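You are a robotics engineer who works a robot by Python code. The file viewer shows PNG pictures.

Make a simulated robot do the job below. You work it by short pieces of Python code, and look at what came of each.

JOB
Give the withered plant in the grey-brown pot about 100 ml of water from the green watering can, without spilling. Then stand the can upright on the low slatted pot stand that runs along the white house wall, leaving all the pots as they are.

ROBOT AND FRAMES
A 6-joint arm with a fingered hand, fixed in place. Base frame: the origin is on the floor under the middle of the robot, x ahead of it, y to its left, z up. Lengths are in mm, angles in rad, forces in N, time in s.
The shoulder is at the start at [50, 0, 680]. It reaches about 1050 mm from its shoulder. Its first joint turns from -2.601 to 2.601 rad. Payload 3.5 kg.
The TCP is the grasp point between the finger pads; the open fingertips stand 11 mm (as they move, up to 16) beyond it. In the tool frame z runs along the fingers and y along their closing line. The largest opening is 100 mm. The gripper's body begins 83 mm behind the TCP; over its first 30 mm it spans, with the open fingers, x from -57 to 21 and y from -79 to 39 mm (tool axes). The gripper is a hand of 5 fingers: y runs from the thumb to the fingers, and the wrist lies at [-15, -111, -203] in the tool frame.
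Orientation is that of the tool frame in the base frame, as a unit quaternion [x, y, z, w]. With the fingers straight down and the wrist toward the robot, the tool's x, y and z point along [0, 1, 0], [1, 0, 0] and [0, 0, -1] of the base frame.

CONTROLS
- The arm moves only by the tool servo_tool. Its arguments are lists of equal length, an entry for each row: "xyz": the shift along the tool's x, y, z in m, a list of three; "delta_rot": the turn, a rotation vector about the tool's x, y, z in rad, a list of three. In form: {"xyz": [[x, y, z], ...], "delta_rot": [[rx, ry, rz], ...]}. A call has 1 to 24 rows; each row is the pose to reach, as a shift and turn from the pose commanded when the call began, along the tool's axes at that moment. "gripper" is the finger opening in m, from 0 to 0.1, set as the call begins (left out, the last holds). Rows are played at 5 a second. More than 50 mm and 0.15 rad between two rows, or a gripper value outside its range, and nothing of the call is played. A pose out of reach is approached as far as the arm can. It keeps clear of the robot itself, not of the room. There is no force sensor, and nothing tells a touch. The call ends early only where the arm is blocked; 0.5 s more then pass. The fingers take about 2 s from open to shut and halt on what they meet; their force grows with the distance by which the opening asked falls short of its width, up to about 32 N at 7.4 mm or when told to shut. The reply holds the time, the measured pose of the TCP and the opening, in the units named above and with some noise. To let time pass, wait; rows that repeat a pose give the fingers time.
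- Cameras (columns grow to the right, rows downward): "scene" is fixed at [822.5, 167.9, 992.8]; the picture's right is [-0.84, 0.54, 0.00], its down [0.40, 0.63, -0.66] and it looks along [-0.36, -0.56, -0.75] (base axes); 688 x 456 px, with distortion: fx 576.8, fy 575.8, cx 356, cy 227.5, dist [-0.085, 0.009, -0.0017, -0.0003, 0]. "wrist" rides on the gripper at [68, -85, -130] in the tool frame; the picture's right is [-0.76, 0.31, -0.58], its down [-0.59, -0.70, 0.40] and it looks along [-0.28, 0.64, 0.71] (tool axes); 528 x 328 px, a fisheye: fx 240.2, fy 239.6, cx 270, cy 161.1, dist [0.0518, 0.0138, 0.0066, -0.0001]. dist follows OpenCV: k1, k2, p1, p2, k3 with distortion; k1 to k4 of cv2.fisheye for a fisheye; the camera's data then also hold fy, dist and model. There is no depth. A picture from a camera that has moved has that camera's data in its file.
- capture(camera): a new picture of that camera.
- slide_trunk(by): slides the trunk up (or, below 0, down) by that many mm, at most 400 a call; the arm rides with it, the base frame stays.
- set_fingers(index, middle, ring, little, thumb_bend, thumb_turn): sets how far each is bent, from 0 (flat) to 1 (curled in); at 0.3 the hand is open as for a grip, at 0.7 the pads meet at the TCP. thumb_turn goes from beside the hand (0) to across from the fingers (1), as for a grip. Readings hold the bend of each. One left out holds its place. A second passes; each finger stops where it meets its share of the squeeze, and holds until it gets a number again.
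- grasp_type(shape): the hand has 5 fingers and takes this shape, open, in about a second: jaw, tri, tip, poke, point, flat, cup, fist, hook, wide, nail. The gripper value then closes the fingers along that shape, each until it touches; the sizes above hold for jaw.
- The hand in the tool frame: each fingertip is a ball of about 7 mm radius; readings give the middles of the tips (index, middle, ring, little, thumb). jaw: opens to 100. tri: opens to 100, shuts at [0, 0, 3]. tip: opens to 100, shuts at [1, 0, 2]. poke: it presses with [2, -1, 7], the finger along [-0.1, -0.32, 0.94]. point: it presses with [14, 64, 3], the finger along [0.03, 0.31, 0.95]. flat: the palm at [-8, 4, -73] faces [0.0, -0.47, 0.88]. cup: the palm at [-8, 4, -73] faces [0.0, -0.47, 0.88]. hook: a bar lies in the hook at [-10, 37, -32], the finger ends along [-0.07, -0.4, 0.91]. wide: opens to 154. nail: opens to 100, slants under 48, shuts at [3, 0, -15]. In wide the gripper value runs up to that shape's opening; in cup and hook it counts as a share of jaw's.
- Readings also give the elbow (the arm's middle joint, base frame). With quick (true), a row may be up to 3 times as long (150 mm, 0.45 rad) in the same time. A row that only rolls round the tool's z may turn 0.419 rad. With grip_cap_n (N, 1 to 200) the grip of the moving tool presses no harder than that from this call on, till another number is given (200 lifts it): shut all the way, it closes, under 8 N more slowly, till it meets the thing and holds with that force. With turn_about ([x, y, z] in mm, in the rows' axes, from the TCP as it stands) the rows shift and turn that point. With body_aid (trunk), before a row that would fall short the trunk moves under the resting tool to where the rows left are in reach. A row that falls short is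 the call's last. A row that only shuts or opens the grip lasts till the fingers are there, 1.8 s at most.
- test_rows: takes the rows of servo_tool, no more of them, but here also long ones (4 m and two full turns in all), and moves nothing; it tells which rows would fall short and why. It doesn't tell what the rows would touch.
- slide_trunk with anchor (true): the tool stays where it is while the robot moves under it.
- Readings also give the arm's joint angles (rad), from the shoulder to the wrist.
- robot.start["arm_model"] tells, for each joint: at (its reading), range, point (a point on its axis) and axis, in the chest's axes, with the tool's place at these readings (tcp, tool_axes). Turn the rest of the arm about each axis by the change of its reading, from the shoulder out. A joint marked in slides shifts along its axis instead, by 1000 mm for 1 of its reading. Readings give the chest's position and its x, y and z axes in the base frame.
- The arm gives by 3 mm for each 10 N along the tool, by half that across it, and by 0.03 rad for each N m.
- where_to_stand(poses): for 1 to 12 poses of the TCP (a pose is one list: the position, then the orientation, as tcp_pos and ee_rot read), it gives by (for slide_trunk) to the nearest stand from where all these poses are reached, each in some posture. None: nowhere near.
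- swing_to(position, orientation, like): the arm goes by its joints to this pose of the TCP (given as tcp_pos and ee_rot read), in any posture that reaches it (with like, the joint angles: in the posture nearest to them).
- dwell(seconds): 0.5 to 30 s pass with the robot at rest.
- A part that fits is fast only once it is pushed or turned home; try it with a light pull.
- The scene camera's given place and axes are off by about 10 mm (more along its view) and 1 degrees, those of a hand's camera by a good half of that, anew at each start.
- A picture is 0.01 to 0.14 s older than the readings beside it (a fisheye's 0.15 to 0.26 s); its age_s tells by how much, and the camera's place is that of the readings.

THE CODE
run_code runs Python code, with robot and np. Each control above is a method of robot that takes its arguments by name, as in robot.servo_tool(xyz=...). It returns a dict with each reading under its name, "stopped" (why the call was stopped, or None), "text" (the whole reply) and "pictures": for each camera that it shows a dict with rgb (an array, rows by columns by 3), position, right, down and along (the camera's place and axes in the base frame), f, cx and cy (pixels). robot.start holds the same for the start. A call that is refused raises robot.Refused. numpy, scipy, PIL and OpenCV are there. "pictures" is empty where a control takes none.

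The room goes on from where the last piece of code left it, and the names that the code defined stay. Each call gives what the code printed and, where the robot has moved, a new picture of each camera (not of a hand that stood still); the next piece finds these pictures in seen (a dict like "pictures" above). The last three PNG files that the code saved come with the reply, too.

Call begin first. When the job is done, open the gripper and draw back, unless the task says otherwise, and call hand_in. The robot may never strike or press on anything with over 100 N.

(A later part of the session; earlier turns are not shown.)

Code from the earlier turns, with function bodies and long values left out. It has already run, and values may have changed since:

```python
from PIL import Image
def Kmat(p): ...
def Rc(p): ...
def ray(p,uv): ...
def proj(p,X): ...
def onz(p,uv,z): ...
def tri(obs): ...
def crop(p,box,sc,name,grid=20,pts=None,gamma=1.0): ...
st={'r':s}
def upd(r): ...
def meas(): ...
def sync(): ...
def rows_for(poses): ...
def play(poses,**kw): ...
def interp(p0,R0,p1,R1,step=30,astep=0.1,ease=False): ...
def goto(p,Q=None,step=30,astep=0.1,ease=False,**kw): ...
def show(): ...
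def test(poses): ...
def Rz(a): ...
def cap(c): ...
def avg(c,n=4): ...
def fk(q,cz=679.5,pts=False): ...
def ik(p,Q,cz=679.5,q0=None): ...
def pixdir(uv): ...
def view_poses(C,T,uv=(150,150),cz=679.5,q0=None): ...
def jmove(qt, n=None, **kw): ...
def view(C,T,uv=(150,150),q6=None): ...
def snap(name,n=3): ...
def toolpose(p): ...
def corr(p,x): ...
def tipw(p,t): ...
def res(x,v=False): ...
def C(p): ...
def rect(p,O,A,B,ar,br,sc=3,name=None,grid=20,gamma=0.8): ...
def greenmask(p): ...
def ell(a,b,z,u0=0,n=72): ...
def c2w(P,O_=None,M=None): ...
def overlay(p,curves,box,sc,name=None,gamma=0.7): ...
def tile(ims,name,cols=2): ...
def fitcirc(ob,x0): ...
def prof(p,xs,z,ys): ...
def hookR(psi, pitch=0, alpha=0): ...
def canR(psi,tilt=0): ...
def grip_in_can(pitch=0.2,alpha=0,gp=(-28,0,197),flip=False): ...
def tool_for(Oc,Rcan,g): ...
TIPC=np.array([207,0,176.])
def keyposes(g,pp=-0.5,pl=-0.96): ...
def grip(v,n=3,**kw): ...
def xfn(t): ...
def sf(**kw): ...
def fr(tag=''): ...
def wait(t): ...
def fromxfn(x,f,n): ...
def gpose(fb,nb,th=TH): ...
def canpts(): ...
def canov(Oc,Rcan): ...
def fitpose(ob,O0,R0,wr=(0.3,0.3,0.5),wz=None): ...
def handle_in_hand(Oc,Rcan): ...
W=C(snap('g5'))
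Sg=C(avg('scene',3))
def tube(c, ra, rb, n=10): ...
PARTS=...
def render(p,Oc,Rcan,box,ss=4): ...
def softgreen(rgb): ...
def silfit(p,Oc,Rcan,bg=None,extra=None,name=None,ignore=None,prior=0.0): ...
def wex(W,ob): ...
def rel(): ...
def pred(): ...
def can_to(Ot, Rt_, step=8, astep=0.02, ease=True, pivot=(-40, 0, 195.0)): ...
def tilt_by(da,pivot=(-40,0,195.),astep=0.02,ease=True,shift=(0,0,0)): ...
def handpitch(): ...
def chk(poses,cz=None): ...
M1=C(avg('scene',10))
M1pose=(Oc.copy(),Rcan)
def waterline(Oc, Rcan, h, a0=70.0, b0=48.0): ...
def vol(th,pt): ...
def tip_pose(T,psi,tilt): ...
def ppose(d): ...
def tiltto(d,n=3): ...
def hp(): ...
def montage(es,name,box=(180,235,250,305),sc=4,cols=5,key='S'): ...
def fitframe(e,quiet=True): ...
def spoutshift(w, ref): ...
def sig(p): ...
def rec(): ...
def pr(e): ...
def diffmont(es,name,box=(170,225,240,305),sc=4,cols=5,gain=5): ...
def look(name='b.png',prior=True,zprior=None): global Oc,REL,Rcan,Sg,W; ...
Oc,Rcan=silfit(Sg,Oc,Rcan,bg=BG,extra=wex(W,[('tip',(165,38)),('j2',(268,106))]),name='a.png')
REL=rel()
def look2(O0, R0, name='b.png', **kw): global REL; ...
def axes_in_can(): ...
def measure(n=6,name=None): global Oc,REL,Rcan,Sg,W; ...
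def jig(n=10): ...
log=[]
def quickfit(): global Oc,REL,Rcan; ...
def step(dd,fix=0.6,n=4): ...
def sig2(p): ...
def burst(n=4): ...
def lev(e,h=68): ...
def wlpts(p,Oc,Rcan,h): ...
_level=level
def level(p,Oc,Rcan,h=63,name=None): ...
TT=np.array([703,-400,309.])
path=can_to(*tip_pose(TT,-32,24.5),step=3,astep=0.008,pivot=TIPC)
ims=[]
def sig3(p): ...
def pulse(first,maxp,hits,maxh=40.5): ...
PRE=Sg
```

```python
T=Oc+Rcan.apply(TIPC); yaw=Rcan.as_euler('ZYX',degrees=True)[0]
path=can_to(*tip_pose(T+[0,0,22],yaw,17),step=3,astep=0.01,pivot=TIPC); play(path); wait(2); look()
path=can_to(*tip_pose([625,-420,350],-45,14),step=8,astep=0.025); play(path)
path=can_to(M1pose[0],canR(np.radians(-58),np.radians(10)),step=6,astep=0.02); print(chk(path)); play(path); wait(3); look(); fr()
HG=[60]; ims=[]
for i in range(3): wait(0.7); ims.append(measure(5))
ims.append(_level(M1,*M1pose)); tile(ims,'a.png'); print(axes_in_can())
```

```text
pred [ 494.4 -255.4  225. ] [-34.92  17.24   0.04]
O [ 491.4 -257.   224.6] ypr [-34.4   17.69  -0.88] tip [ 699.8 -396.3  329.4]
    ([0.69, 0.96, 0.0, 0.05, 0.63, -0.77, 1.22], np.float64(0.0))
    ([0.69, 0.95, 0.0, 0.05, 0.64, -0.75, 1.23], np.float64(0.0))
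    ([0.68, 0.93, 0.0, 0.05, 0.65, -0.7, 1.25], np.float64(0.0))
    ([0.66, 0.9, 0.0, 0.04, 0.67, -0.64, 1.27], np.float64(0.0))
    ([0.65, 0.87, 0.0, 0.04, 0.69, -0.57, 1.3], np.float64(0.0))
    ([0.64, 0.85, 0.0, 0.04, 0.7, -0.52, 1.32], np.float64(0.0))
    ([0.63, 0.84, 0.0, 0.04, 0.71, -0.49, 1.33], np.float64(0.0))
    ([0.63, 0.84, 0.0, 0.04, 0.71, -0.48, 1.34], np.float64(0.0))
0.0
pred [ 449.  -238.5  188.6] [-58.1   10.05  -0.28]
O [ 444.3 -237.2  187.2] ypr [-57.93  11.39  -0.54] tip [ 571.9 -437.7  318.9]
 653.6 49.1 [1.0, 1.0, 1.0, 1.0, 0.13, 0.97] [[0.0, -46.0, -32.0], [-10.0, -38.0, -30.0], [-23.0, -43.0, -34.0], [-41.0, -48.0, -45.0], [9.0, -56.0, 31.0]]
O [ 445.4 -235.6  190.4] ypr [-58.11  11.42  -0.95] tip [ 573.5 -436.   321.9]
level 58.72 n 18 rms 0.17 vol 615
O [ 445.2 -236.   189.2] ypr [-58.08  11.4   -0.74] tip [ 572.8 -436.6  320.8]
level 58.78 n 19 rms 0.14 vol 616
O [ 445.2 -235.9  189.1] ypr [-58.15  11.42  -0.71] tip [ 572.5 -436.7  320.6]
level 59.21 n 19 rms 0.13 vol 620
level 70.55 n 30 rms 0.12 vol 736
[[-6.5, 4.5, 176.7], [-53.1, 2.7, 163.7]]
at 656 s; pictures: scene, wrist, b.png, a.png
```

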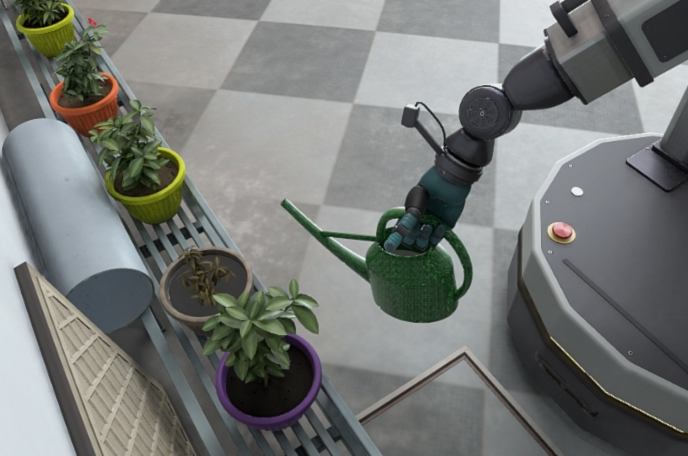

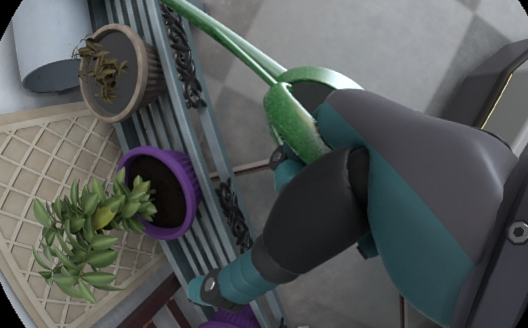

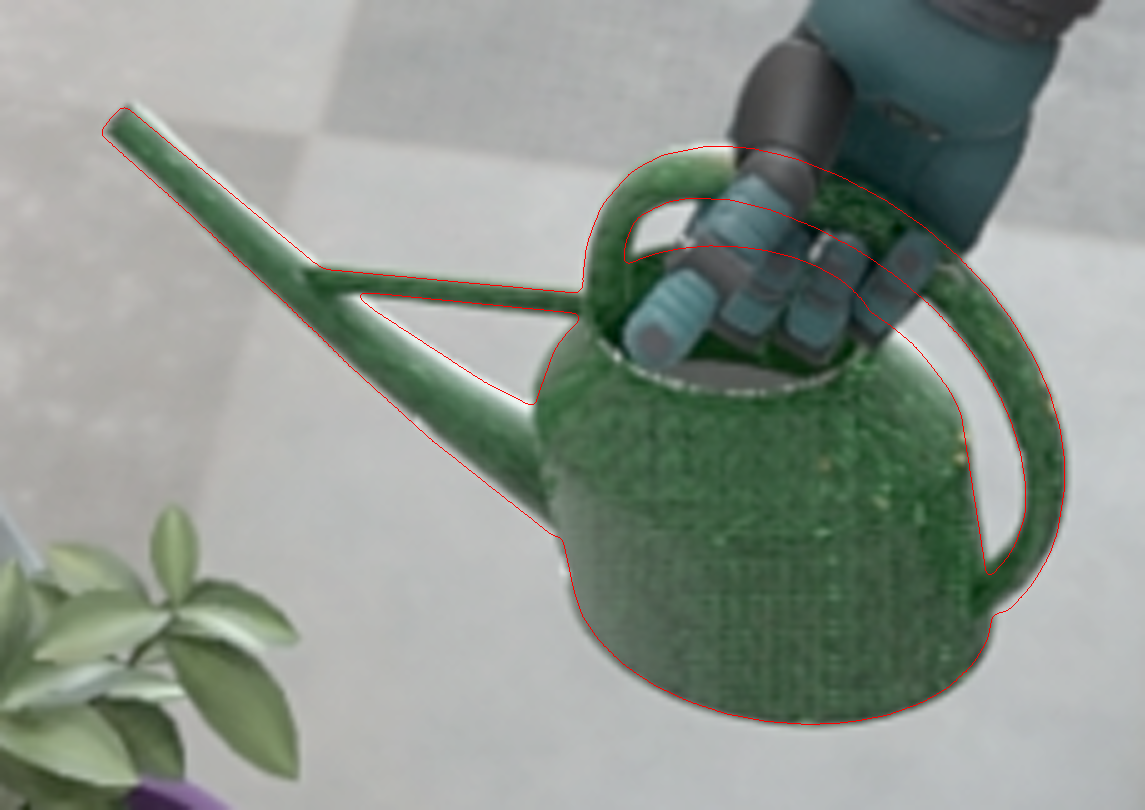

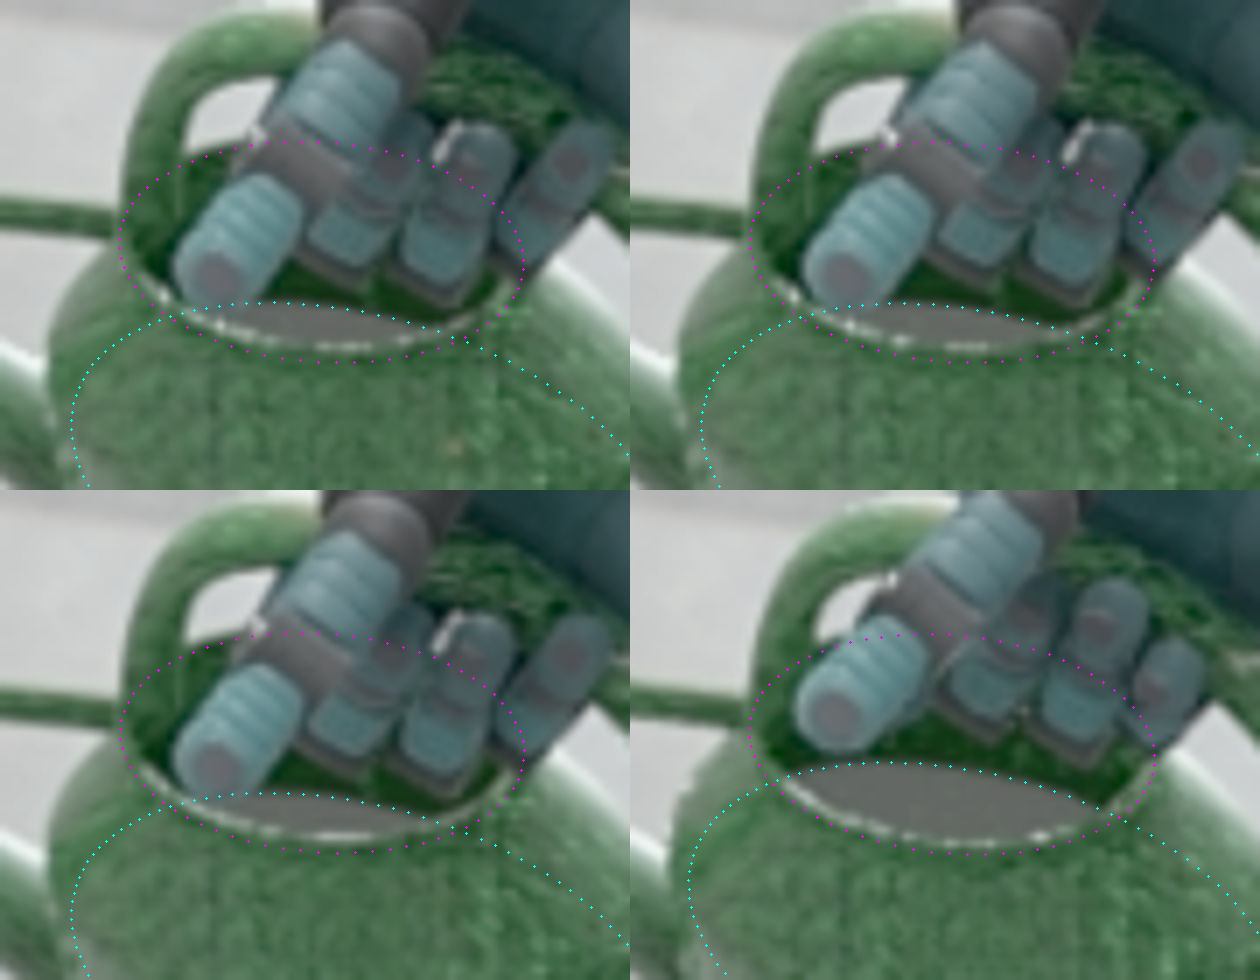

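```python
tilt_by(np.radians(-7),pivot=(-45,0,190),astep=0.01); wait(2); look(); fr()
tilt_by(np.radians(-6),pivot=(-45,0,190),astep=0.01); wait(2); look(); fr(); w0=cap('wrist'); jig(6); print(axes_in_can())
def dense():
    out=[]
    for v in PARTS.values():
        for i in range(len(v)-1):
            for t in np.linspace(0,1,8): out.append(v[i]*(1-t)+v[i+1]*t)
    return np.concatenate(out)
DP=dense()
def clear(xy,psi,tilt=0):
    res={}
    for dz in np.arange(0,220,8):
        P=np.array([xy[0],xy[1],146+dz])+canR(np.radians(psi),np.radians(tilt)).apply(DP); x,y,z=P.T
        def box(dh,dv): return np.min(np.where((dh<0)&(dv<0),np.maximum(dh,dv),np.hypot(np.maximum(dh,0),np.maximum(dv,0))))
        d=dict(P1=box(np.hypot(x-721.5,y+220)-75,z-248),P2=box(np.hypot(x-723,y-117)-75,z-248),front=box(x-659,z-205),back=box(823-x,z-164),panel=box(862+.158*z-x,z-430),leaf1=box(np.hypot(x-715,y+225)-80,z-420))
        for k in d: res[k]=min(res.get(k,1e9),round(d[k]))
    return res
for psi in (-45,-50,-55):
    for xy in ((745,-55),(745,-63)): print(psi,xy,clear(xy,psi))
```

```text
t 660.3 tcp [ 514.  -226.   365.5] err [ 0.356 -0.916  1.481] rot err [0.005 0.003 0.001] open 48.8 q [0.616, 0.808, 0.0, 0.033, 0.833, -0.353, 1.175] chest z 886.6
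pred [ 460.  -254.5  191.5] [-58.12   4.72  -0.37]
O [ 456.3 -250.5  190.2] ypr [-57.6    6.31  -0.22] tip [ 577.5 -440.2  342.4]
 662.3 48.6 [1.0, 1.0, 1.0, 1.0, 0.15, 0.97] [[-1.0, -46.0, -31.0], [-10.0, -38.0, -30.0], [-23.0, -43.0, -34.0], [-41.0, -47.0, -45.0], [9.0, -56.0, 31.0]]
t 666.1 tcp [ 513.4 -228.9  369.9] err [-1.267 -2.204  2.309] rot err [ 0.002  0.004 -0.002] open 48.8 q [0.597, 0.778, 0.0, 0.03, 1.066, -0.243, 0.915] chest z 886.6
pred [ 465.1 -269.4  194.9] [-57.78   0.17  -0.4 ]
O [ 460.  -261.5  191.6] ypr [-57.     3.13  -0.76] tip [ 579.8 -441.6  356. ]
 668.1 48.8 [1.0, 1.0, 1.0, 1.0, 0.17, 0.98] [[-0.0, -46.0, -31.0], [-10.0, -38.0, -30.0], [-23.0, -43.0, -34.0], [-41.0, -48.0, -45.0], [9.0, -56.0, 31.0]]
jiggle std [0.075 0.137] mean [-0.033  0.367] bend std [0. 0. 0. 0.] [1. 1. 1. 1.]
[[-6.1, 4.8, 181.6], [-51.5, 4.1, 165.0]]
-45 (745, -55) {'P1': 35, 'P2': 30, 'front': 14, 'back': 16, 'panel': 16, 'leaf1': 36}
-45 (745, -63) {'P1': 27, 'P2': 37, 'front': 14, 'back': 16, 'panel': 16, 'leaf1': 28}
-50 (745, -55) {'P1': 32, 'P2': 22, 'front': 20, 'back': 18, 'panel': 29, 'leaf1': 34}
-50 (745, -63) {'P1': 25, 'P2': 30, 'front': 20, 'back': 18, 'panel': 29, 'leaf1': 26}
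-55 (745, -55) {'P1': 27, 'P2': 16, 'front': 25, 'back': 20, 'panel': 43, 'leaf1': 30}
-55 (745, -63) {'P1': 22, 'P2': 24, 'front': 25, 'back': 20, 'panel': 43, 'leaf1': 24}
at 671 s; pictures: scene, wrist, b.png
```

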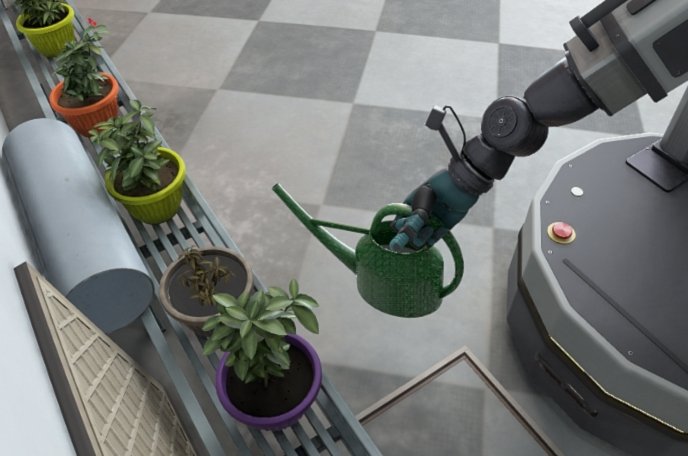

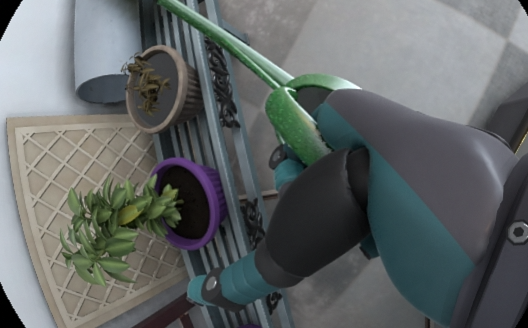

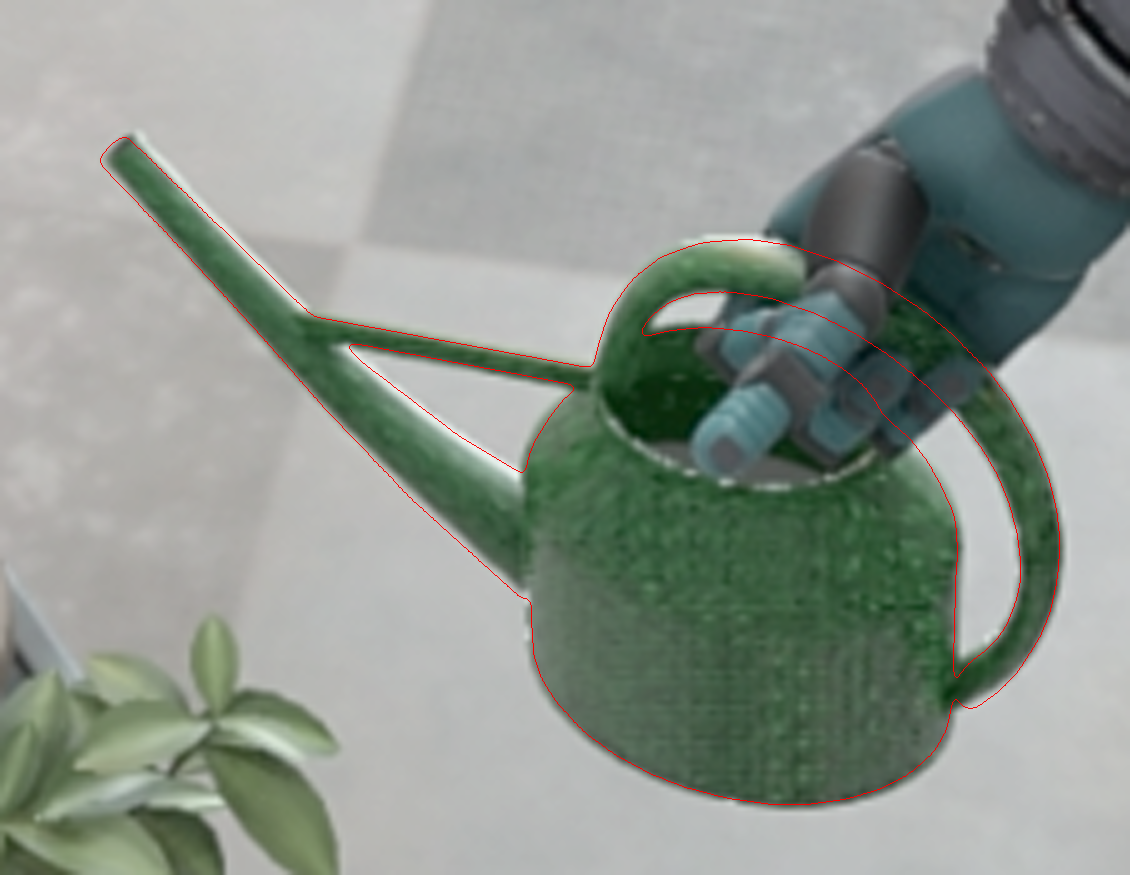

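```python
wait(0.5); show(); fr()
w=cap('wrist'); s=cap('scene')
Image.fromarray(w['rgb']).resize((1056,656),Image.BICUBIC).save('a.png'); Image.fromarray(s['rgb']).resize((1376,912),Image.BICUBIC).save('b.png')
print(robot.start['arm_model'])
```

```text
t 671.7 tcp [ 513.3 -228.9  370.1] err [-1.367 -2.204  2.509] rot err [ 0.002  0.004 -0.002] open 48.8 q [0.597, 0.778, 0.0, 0.03, 1.066, -0.244, 0.915] chest z 886.6
 671.7 48.8 [1.0, 1.0, 1.0, 1.0, 0.1, 0.96] [[-0.0, -46.0, -31.0], [-10.0, -38.0, -30.0], [-23.0, -43.0, -34.0], [-41.0, -48.0, -45.0], [9.0, -56.0, 31.0]]
{'at': [0.12235, 1.7106, 0.0, 0.10978, 0.08378, -1.07006, -0.13823], 'range': [[-2.56563, 2.56563], [0.66323, 2.40855], [0.0, 0.0], [0.0, 0.33161], [-2.86234, 2.86234], [-2.00713, 2.00713], [-3.00197, 3.00197]], 'point': [[50.3, -0.3, -129.7], [50.4, -0.3, 0.3], [404.2, -43.9, 50.2], [531.8, -59.6, 68.2], [531.8, -59.6, 68.2], [630.1, -71.7, 82.1], [669.2, -71.7, 30.2]], 'axis': [[-0.0005, 0.0005, -1.0], [-0.1221, -0.9925, -0.0004], [0.0, 0.0, 0.0], [0.9829, -0.121, 0.1388], [0.9829, -0.121, 0.1388], [-0.1101, -0.9904, -0.0834], [0.6013, 0.0004, -0.799]], 'slides': [False, False, False, True, False, False, False], 'tcp': [741.2, -56.6, -120.9], 'tool_axes': [[0.0, 1.0, 0.0005], [1.0, 0.0, -0.0006], [-0.0006, 0.0005, -1.0]]}
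at 672 s; pictures: scene, wrist, a.png, b.png
```

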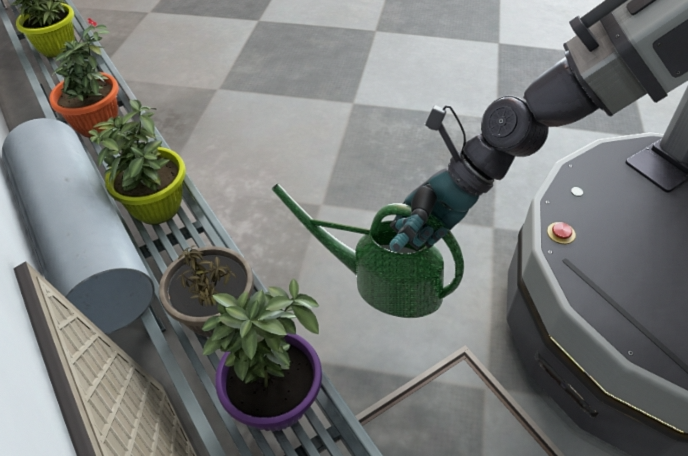

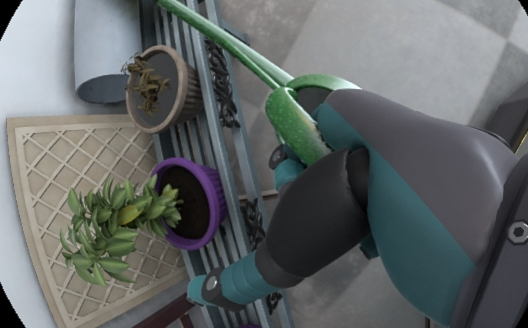

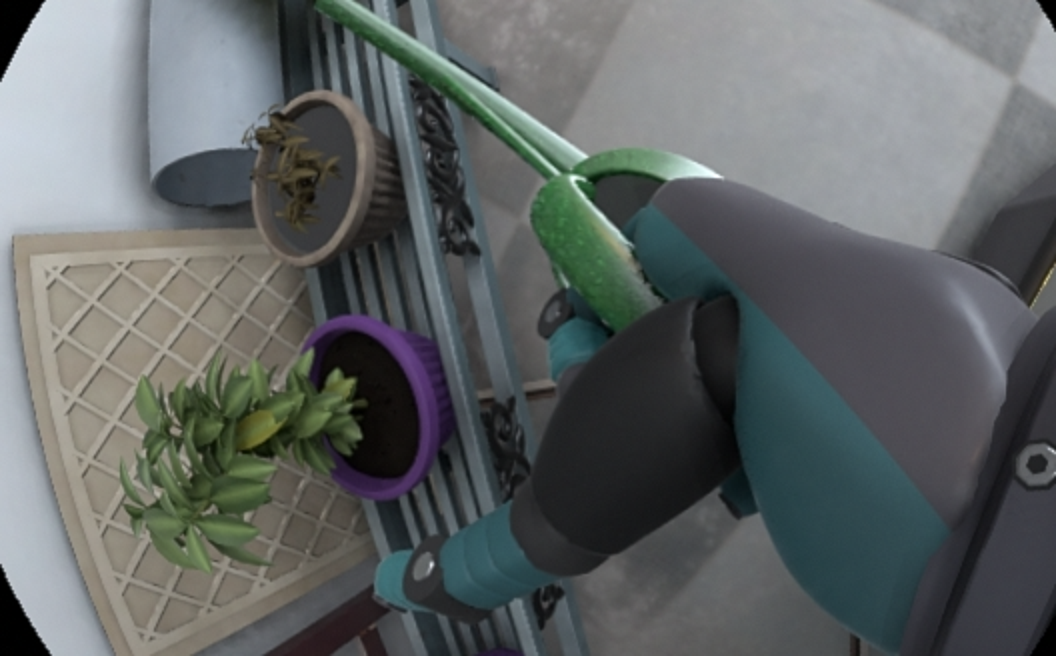

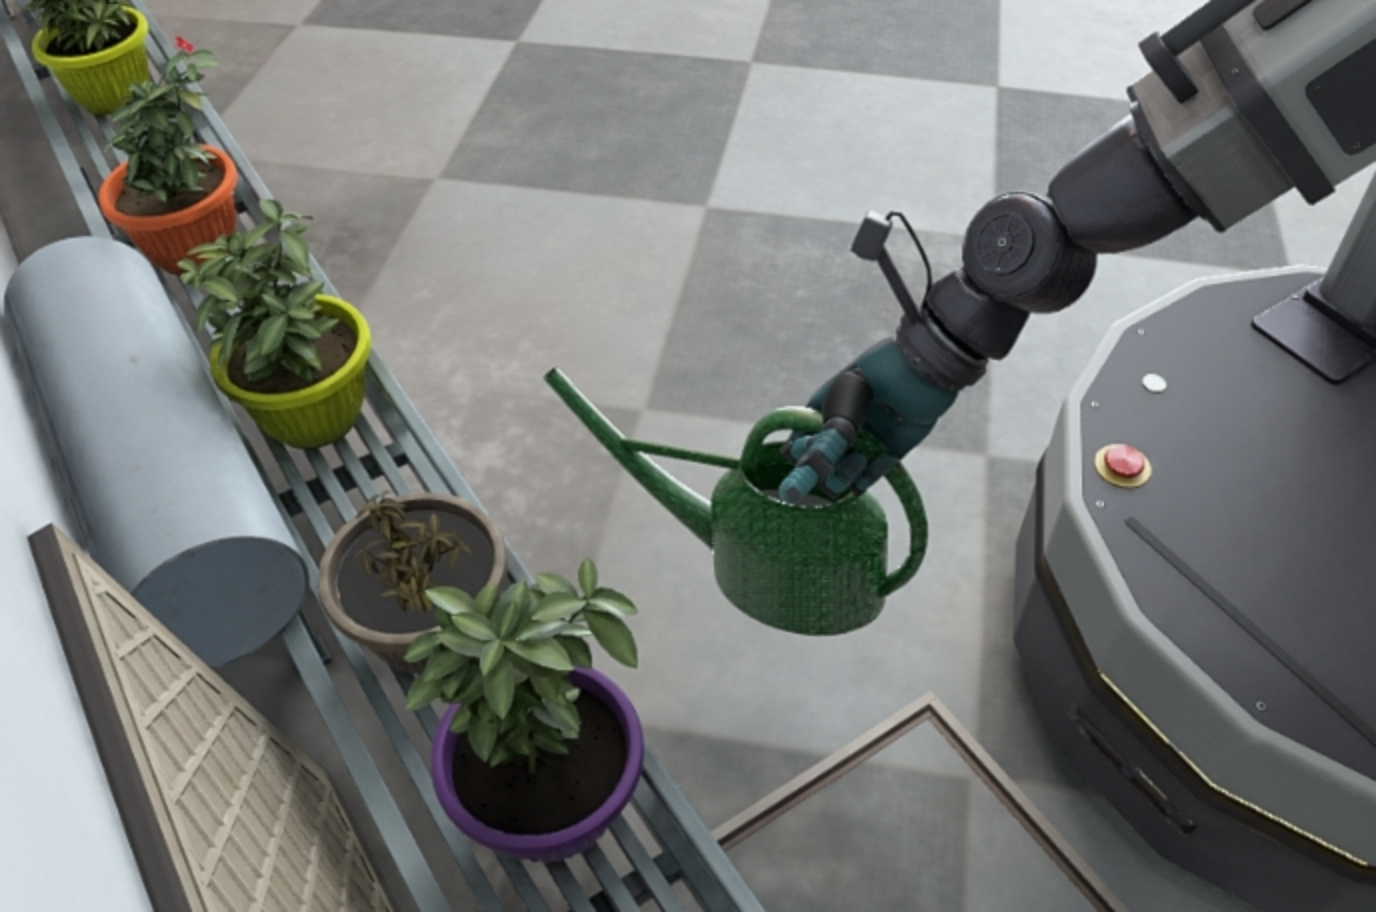

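```python
look(name='b.png')
Rt=canR(np.radians(-52)); Ot=np.array([745,-60,146.])
def handpose(O,Rn):
    Q=Rn*REL[1].inv(); return O-Q.apply(REL[0]),Q
for pit in (0,3):
  Rt=canR(np.radians(-52),np.radians(pit))
  p,Q=handpose(Ot,Rt)
  print('tcp',p,'cam',p+Q.apply([68,-85,-130]),'wrist',p+Q.apply([-15,-111,-203]),'n',Q.apply([0,-.471,.882]),'f',Q.apply([0,.882,.471]),'x',Q.apply([1,0,0]))
  for cz in (600,650,700,750,800,850,900,950,1000,1050):
    out=[]
    for dz in (0,100,200,300):
        sols=[]
        for q0 in ([0.2,1,0,.15,1,-.3,1],[0.2,1,0,.15,-1,.5,-2.5],[0.2,1,0,.15,0,-.5,2.5],[0.2,1,0,.15,2.5,0.5,0]):
            q,e=ik(p+[0,0,dz],Q,cz,q0)
            if e<0.005 and not any(np.abs(q-s_).max()<.05 for s_ in sols): sols.append(q)
        out.append([s_[[0,1,3,4,5,6]].round(2).tolist() for s_ in sols])
    print(cz); 
    for o_ in out: print('     ',o_)
  break
```

```text
pred [ 460.  -261.5  191.6] [-57.     3.13  -0.76]
O [ 459.4 -259.8  191.6] ypr [-56.91   3.75  -0.64] tip [ 580.1 -441.4  353.6]
tcp [787.278 -16.657 325.072] cam [710.359 -48.679 472.745] wrist [608.972   2.45  472.031] n [0.809 0.586 0.043] f [ 0.355 -0.429 -0.831] x [ 0.468 -0.688  0.555]
600
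      [[-0.01, 1.35, 0.09, -0.25, -0.63, 2.55]]
      [[-0.01, 1.52, 0.08, -0.21, -0.8, 2.49]]
      [[-0.01, 1.7, 0.08, -0.18, -0.97, 2.44]]
      [[-0.01, 1.87, 0.11, -0.16, -1.14, 2.41]]
650
      [[-0.01, 1.26, 0.11, -0.29, -0.55, 2.59], [-0.01, 1.26, 0.11, 2.86, 0.55, -0.55]]
      [[-0.01, 1.43, 0.09, -0.23, -0.71, 2.52]]
      [[-0.01, 1.61, 0.08, -0.19, -0.89, 2.46]]
      [[-0.01, 1.79, 0.09, -0.17, -1.06, 2.43]]
700
      [[-0.01, 1.18, 0.12, -0.33, -0.47, 2.64], [-0.01, 1.18, 0.12, 2.81, 0.47, -0.5]]
      [[-0.01, 1.35, 0.09, -0.25, -0.63, 2.55]]
      [[-0.01, 1.52, 0.08, -0.21, -0.8, 2.49]]
      [[-0.01, 1.7, 0.08, -0.18, -0.97, 2.44]]
750
      [[-0.01, 1.11, 0.15, -0.38, -0.4, 2.7], [-0.01, 1.11, 0.15, 2.76, 0.4, -0.44]]
      [[-0.01, 1.26, 0.11, -0.29, -0.55, 2.59], [-0.01, 1.26, 0.11, 2.86, 0.55, -0.55]]
      [[-0.01, 1.43, 0.09, -0.23, -0.71, 2.52]]
      [[-0.01, 1.61, 0.08, -0.19, -0.89, 2.46]]
800
      [[-0.01, 1.04, 0.17, -0.46, -0.34, 2.78], [-0.01, 1.04, 0.17, 2.69, 0.34, -0.37]]
      [[-0.01, 1.18, 0.12, -0.33, -0.47, 2.64], [-0.01, 1.18, 0.12, 2.81, 0.47, -0.5]]
      [[-0.01, 1.35, 0.09, -0.25, -0.63, 2.55]]
      [[-0.01, 1.52, 0.08, -0.21, -0.8, 2.49]]
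850
      [[-0.01, 0.98, 0.2, -0.55, -0.28, 2.88], [-0.01, 0.98, 0.2, 2.59, 0.28, -0.27]]
      [[-0.01, 1.11, 0.15, -0.38, -0.4, 2.7], [-0.01, 1.11, 0.15, 2.76, 0.4, -0.44]]
      [[-0.01, 1.26, 0.11, -0.29, -0.55, 2.59], [-0.01, 1.26, 0.11, 2.86, 0.55, -0.55]]
      [[-0.01, 1.43, 0.09, -0.23, -0.71, 2.52]]
900
      [[-0.01, 0.92, 0.22, -0.67, -0.24, 3.0], [-0.01, 0.92, 0.22, 2.46, 0.24, -0.13]]
      [[-0.01, 1.04, 0.17, -0.46, -0.34, 2.78], [-0.01, 1.04, 0.17, 2.69, 0.34, -0.37]]
      [[-0.01, 1.18, 0.12, -0.33, -0.47, 2.64], [-0.01, 1.18, 0.12, 2.81, 0.47, -0.5]]
      [[-0.01, 1.35, 0.09, -0.25, -0.63, 2.55]]
950
      [[-0.01, 0.86, 0.26, 2.29, 0.2, 0.04]]
      [[-0.01, 0.98, 0.2, -0.55, -0.28, 2.88], [-0.01, 0.98, 0.2, 2.59, 0.28, -0.27]]
      [[-0.01, 1.11, 0.15, -0.38, -0.4, 2.7], [-0.01, 1.11, 0.15, 2.76, 0.4, -0.44]]
      [[-0.01, 1.26, 0.11, -0.29, -0.55, 2.59], [-0.01, 1.26, 0.11, 2.86, 0.55, -0.55]]
1000
      [[-0.01, 0.81, 0.29, -1.07, -0.17, -2.88], [-0.01, 0.82, 0.29, 2.07, 0.17, 0.26]]
      [[-0.01, 0.92, 0.22, -0.67, -0.24, 3.0], [-0.01, 0.92, 0.22, 2.46, 0.24, -0.13]]
      [[-0.01, 1.04, 0.17, -0.46, -0.34, 2.78], [-0.01, 1.04, 0.17, 2.69, 0.34, -0.37]]
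      [[-0.01, 1.18, 0.12, -0.33, -0.47, 2.64], [-0.01, 1.18, 0.12, 2.81, 0.47, -0.5]]
1050
      [[-0.01, 0.77, 0.32, -1.33, -0.15, -2.61], [-0.01, 0.77, 0.32, 1.81, 0.15, 0.53]]
      [[-0.01, 0.86, 0.26, 2.29, 0.2, 0.04]]
      [[-0.01, 0.98, 0.2, -0.55, -0.28, 2.88], [-0.01, 0.98, 0.2, 2.59, 0.28, -0.27]]
      [[-0.01, 1.11, 0.15, -0.38, -0.4, 2.7], [-0.01, 1.11, 0.15, 2.76, 0.4, -0.44]]
at 672 s; pictures: b.png
```

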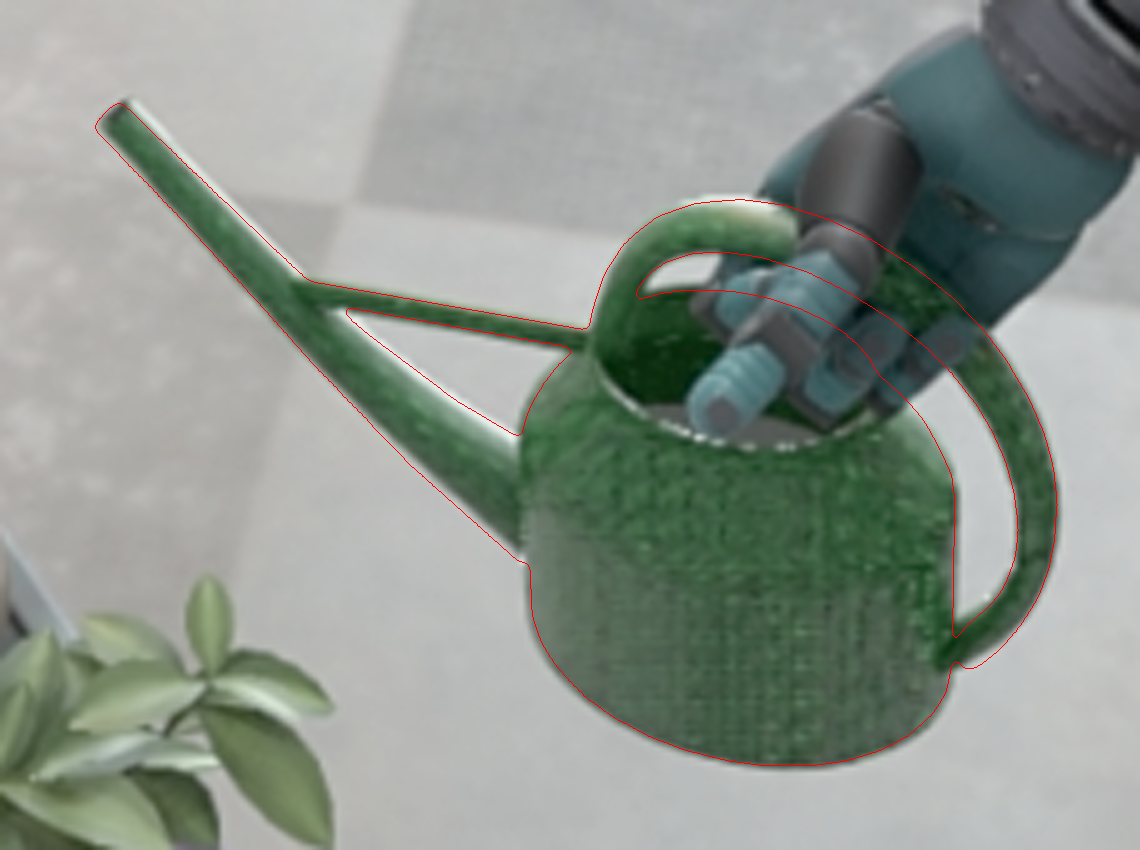

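```python
q=np.array(st['r']['joint angles'])
def ikO(O,psi,cz,q0,pit=3.0):
    p,Q=handpose(np.array(O,float),canR(np.radians(psi),np.radians(pit))); return ik(p,Q,cz,q0)
for O,psi,cz in [((459,-260,312),-57,1007),((490,-260,390),-57,1007),((530,-260,470),-57,1007),((600,-260,470),-57,1007),((660,-260,470),-57,1007),((660,-260,470),-57,900),((660,-260,470),-57,850),((700,-180,470),-55,850),((745,-60,470),-52,850)]:
    q,e=ikO(O,psi,cz,q); print(O,cz,q.round(2),round(e,3))
p,Q=meas()
print(robot.where_to_stand(poses=[list(p+[0,0,500])+list(Q.as_quat())])['text'])
print(robot.where_to_stand(poses=[list(p+[200,0,-330])+list(Q.as_quat())])['text'])
print(robot.start['text'][:1500])
```

```text
(459, -260, 312) 1007 [ 0.6   0.77  0.    0.02  1.17 -0.24  0.8 ] 0.0
(490, -260, 390) 1007 [ 0.56  0.93  0.    0.    0.69 -0.31  1.33] 0.024
(530, -260, 470) 1007 [ 0.51  1.12  0.    0.    0.39 -0.47  1.68] 0.065
(600, -260, 470) 1007 [ 0.43  1.16  0.    0.04  0.25 -0.48  1.88] 0.0
(660, -260, 470) 1007 [ 0.39  1.2   0.    0.09  0.17 -0.51  1.99] 0.0
(660, -260, 470) 900 [ 0.39  1.39  0.    0.06  0.13 -0.69  2.04] 0.0
(660, -260, 470) 850 [ 0.39  1.48  0.    0.05  0.12 -0.78  2.06] 0.0
(700, -180, 470) 850 [ 0.23  1.48  0.    0.06  0.   -0.78  2.23] 0.0
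(745, -60, 470) 850 [ 0.02  1.49  0.    0.09 -0.14 -0.79  2.45] 0.0
by: -200.0
by: -300.0
time_s: 0.0
tcp_pos: [740.1, -55.7, 560.5]
ee_rot: [0.707, 0.707, 0.0, 0.001]
opening: 99.8
shape: jaw
bend: [0.3, 0.3, 0.3, 0.3, 0.3, 0.98]
fingertips: [[6.3, 54.6, -0.4], [-10.8, 56.9, 3.9], [-28.3, 56.9, 0.1], [-42.2, 53.3, -21.4], [-0.3, -57.7, 3.2]]
joint angles: [0.122, 1.71, 0.0, 0.11, 0.084, -1.07, -0.138]
elbow: [532.9, -59.3, 746.3]
trunk travel left (down, up): [-175.0, 535.0]
chest position: [-1.1, -0.5, 679.5]
chest axes: [[1.0, 0.0, 0.0005], [0.0, 1.0, -0.0005], [-0.0005, 0.0005, 1.0]]
at 672 s; pictures: scene, wrist
```

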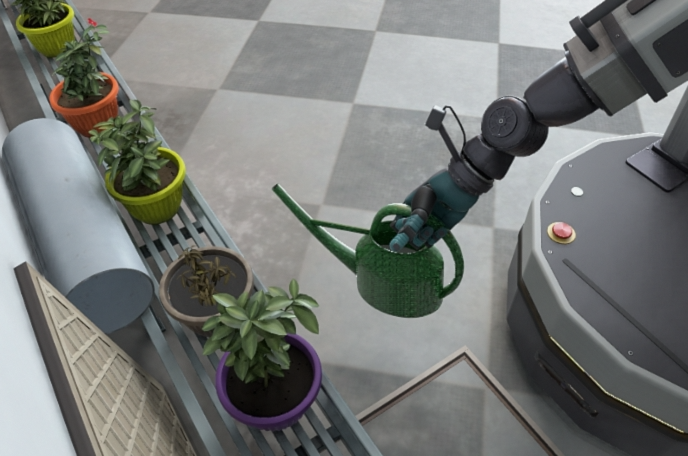

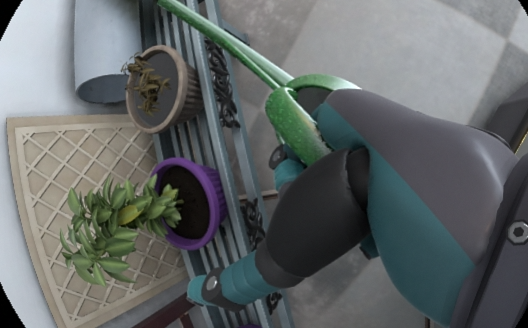

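```python
w0=C(avg('wrist',2))
c0=st['r']['chest position'][2]
r=upd(robot.slide_trunk(by=170)); wait(1.0); sync(); show(); print(st['r']['bend'])
w=cap('wrist'); print(spoutshift(w,w0)); print(pred()[0])
path=can_to(np.array([615,-260,475.]),canR(np.radians(-56),np.radians(3)),step=8,astep=0.02)
print(len(path)); chk(path)
```

```text
t 675.4 tcp [ 513.5 -228.2  539.6] err [0. 0. 0.] rot err [0. 0. 0.] open 48.8 q [0.593, 0.778, 0.0, 0.03, 1.045, -0.234, 0.93] chest z 1058.9
[1.0, 1.0, 1.0, 1.0, 0.17, 0.98]
[0. 1.]
[ 458.848 -260.756  361.594]
38
    ([0.59, 0.78, 0.0, 0.03, 1.05, -0.23, 0.93], np.float64(0.0))
    ([0.57, 0.8, 0.0, 0.03, 0.95, -0.23, 1.04], np.float64(0.0))
    ([0.54, 0.86, 0.0, 0.03, 0.75, -0.26, 1.28], np.float64(0.0))
    ([0.5, 0.94, 0.0, 0.04, 0.54, -0.3, 1.52], np.float64(0.0))
    ([0.46, 1.02, 0.0, 0.05, 0.4, -0.35, 1.69], np.float64(0.0))
    ([0.44, 1.07, 0.0, 0.06, 0.32, -0.39, 1.79], np.float64(0.0))
    ([0.43, 1.09, 0.0, 0.07, 0.3, -0.41, 1.82], np.float64(0.0))
    ([0.43, 1.1, 0.0, 0.07, 0.3, -0.41, 1.82], np.float64(0.0))
at 675 s; pictures: scene, wrist
```

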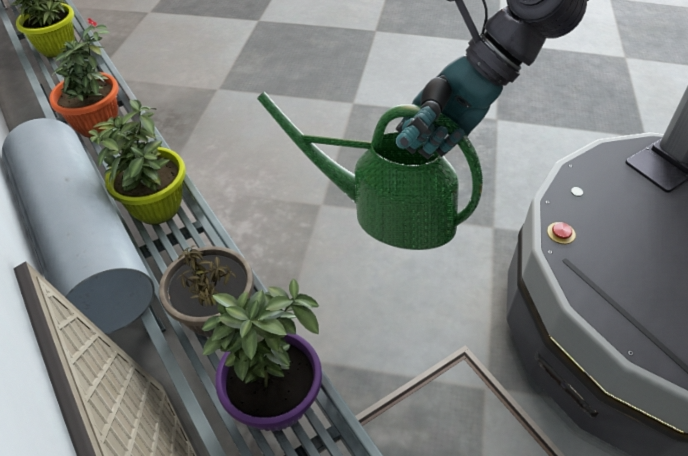

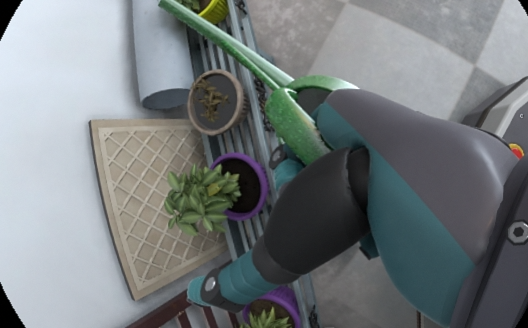

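```python
print(test(path[:24]))
play(path); wait(1.0); show(); print(st['r']['bend'])
w=cap('wrist'); print(spoutshift(w,w0)); print(pred()[0])
```

```text
every row is in reach
fingertips at the last pose, as now bent (base frame): [[580.0, -225.0, 656.0], [579.0, -220.0, 645.0], [568.0, -209.0, 642.0], [549.0, -201.0, 637.0], [634.0, -195.0, 672.0]]
t 685.5 tcp [ 665.7 -227.6  652.5] err [ 0.254 -0.11  -1.752] rot err [-0.004  0.009 -0.001] open 48.8 q [0.426, 1.093, 0.0, 0.07, 0.279, -0.415, 1.834] chest z 1058.9
[1.0, 1.0, 1.0, 1.0, 0.22, 0.99]
[0.2 1.8]
[ 613.705 -260.849  473.827]
at 686 s; pictures: scene, wrist
```

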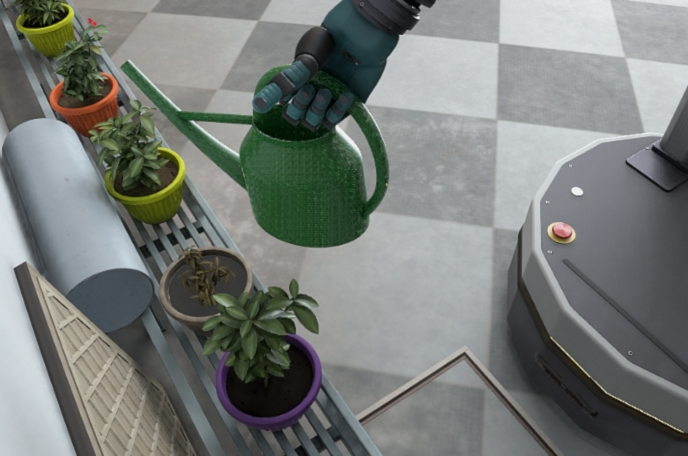

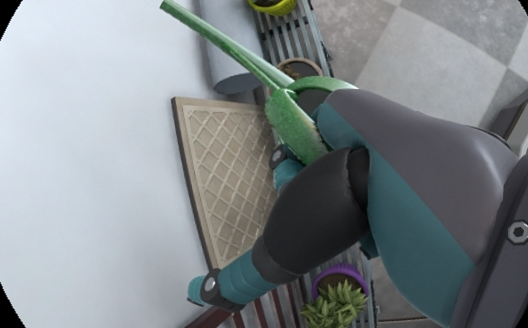

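```python
look(name='b.png'); fr(); print(axes_in_can())
path=can_to(np.array([690,-200,475.]),canR(np.radians(-53),np.radians(3)),step=8,astep=0.02)
print(len(path)); chk(path)
```

```text
pred [ 613.7 -260.8  473.8] [-56.06   3.07  -0.54]
O [ 613.5 -256.4  475.4] ypr [-55.85   4.79   0.2 ] tip [ 737.1 -439.6  633.5]
 685.5 48.8 [1.0, 1.0, 1.0, 1.0, 0.22, 0.99] [[-0.0, -46.0, -31.0], [-10.0, -38.0, -30.0], [-23.0, -43.0, -34.0], [-41.0, -48.0, -45.0], [9.0, -56.0, 31.0]]
[[-7.8, 4.7, 180.1], [-52.5, 4.1, 161.6]]
19
    ([0.42, 1.1, 0.0, 0.07, 0.3, -0.41, 1.82], np.float64(0.0))
    ([0.41, 1.1, 0.0, 0.07, 0.27, -0.41, 1.85], np.float64(0.0))
    ([0.38, 1.1, 0.0, 0.08, 0.23, -0.41, 1.9], np.float64(0.0))
    ([0.34, 1.11, 0.0, 0.09, 0.18, -0.4, 1.97], np.float64(0.0))
    ([0.3, 1.12, 0.0, 0.1, 0.13, -0.4, 2.02], np.float64(0.0))
    ([0.28, 1.12, 0.0, 0.11, 0.1, -0.4, 2.07], np.float64(0.0))
    ([0.27, 1.12, 0.0, 0.11, 0.09, -0.4, 2.08], np.float64(0.0))
    ([0.27, 1.12, 0.0, 0.11, 0.09, -0.4, 2.08], np.float64(0.0))
at 686 s; pictures: b.png
```

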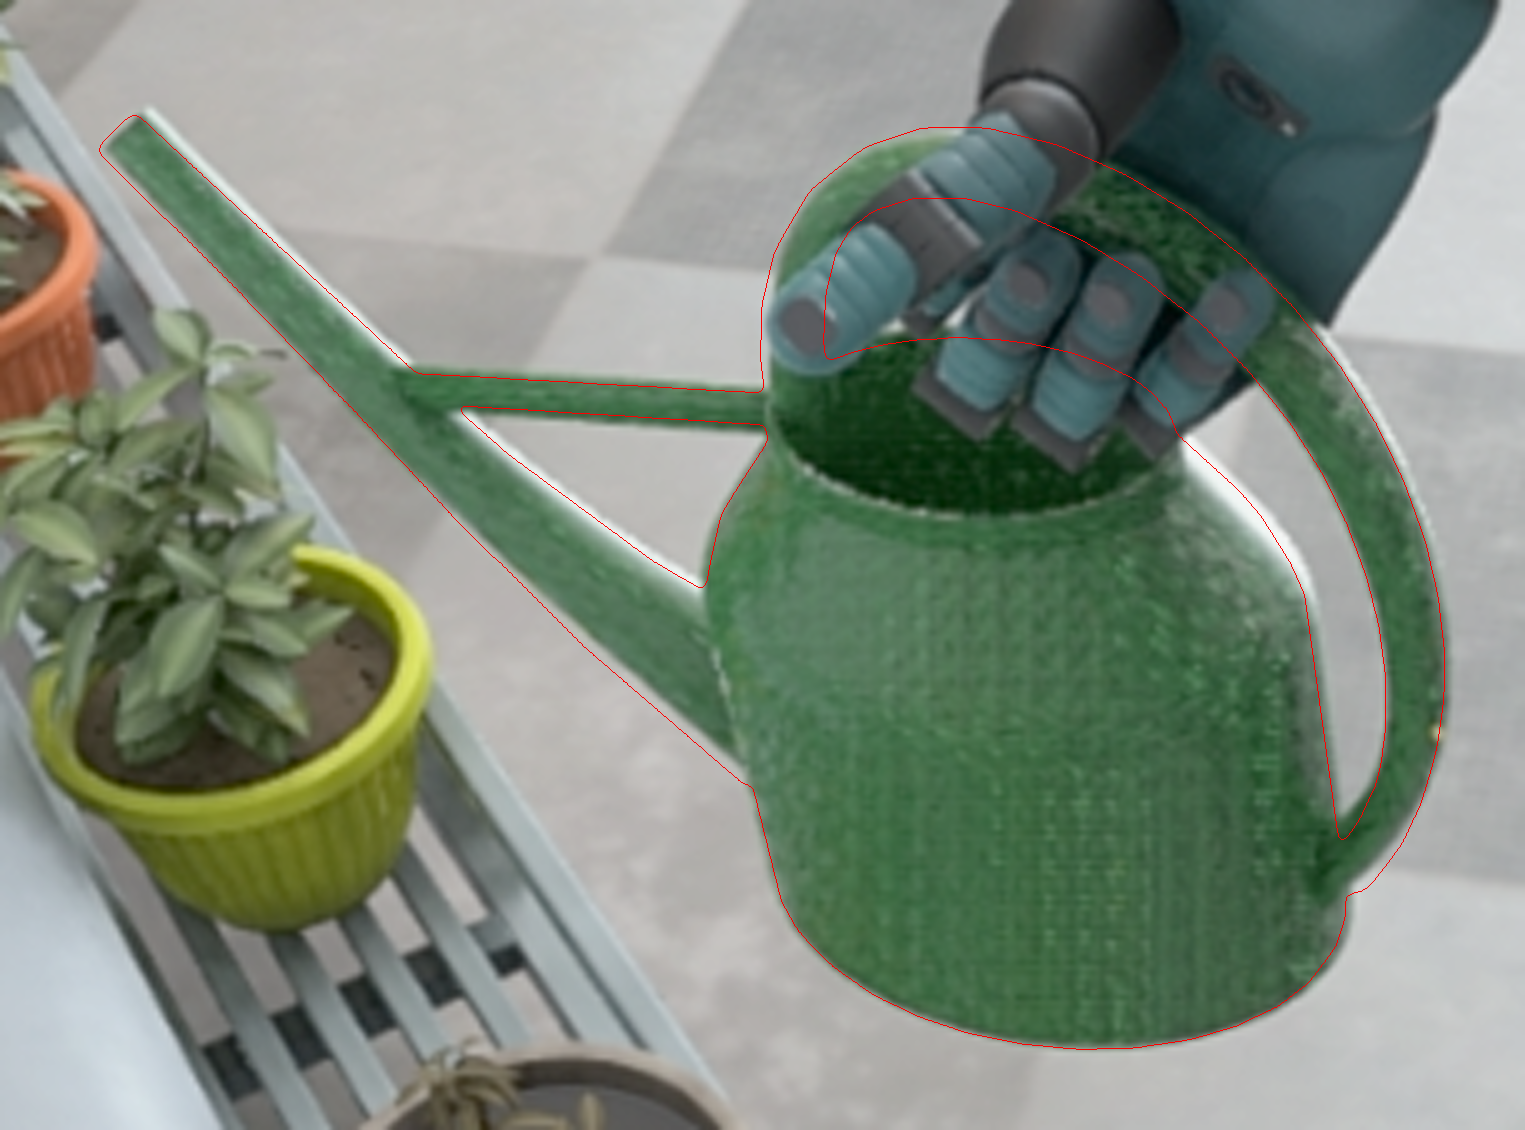

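```python
tilt_by(np.radians(-5),astep=0.012); wait(1.0); look(name='b.png'); fr(); print(axes_in_can()); print(spoutshift(W,w0))
```

```text
t 688.5 tcp [ 666.2 -228.3  654.4] err [-0.106  0.458 -2.431] rot err [0.002 0.007 0.003] open 48.8 q [0.414, 1.072, 0.0, 0.066, 0.244, -0.319, 1.836] chest z 1058.9
pred [ 623.1 -269.   477.1] [-55.59   0.04   0.43]
O [ 620.6 -264.7  476.6] ypr [-55.25   1.43   0.62] tip [ 739.4 -439.5  647.4]
 689.5 48.8 [1.0, 1.0, 1.0, 1.0, 0.21, 0.98] [[-0.0, -46.0, -31.0], [-10.0, -38.0, -30.0], [-23.0, -43.0, -34.0], [-41.0, -48.0, -45.0], [9.0, -56.0, 31.0]]
[[-7.3, 5.0, 180.5], [-51.5, 4.6, 160.9]]
[2.8 3.2]
at 689 s; pictures: scene, wrist, b.png
```

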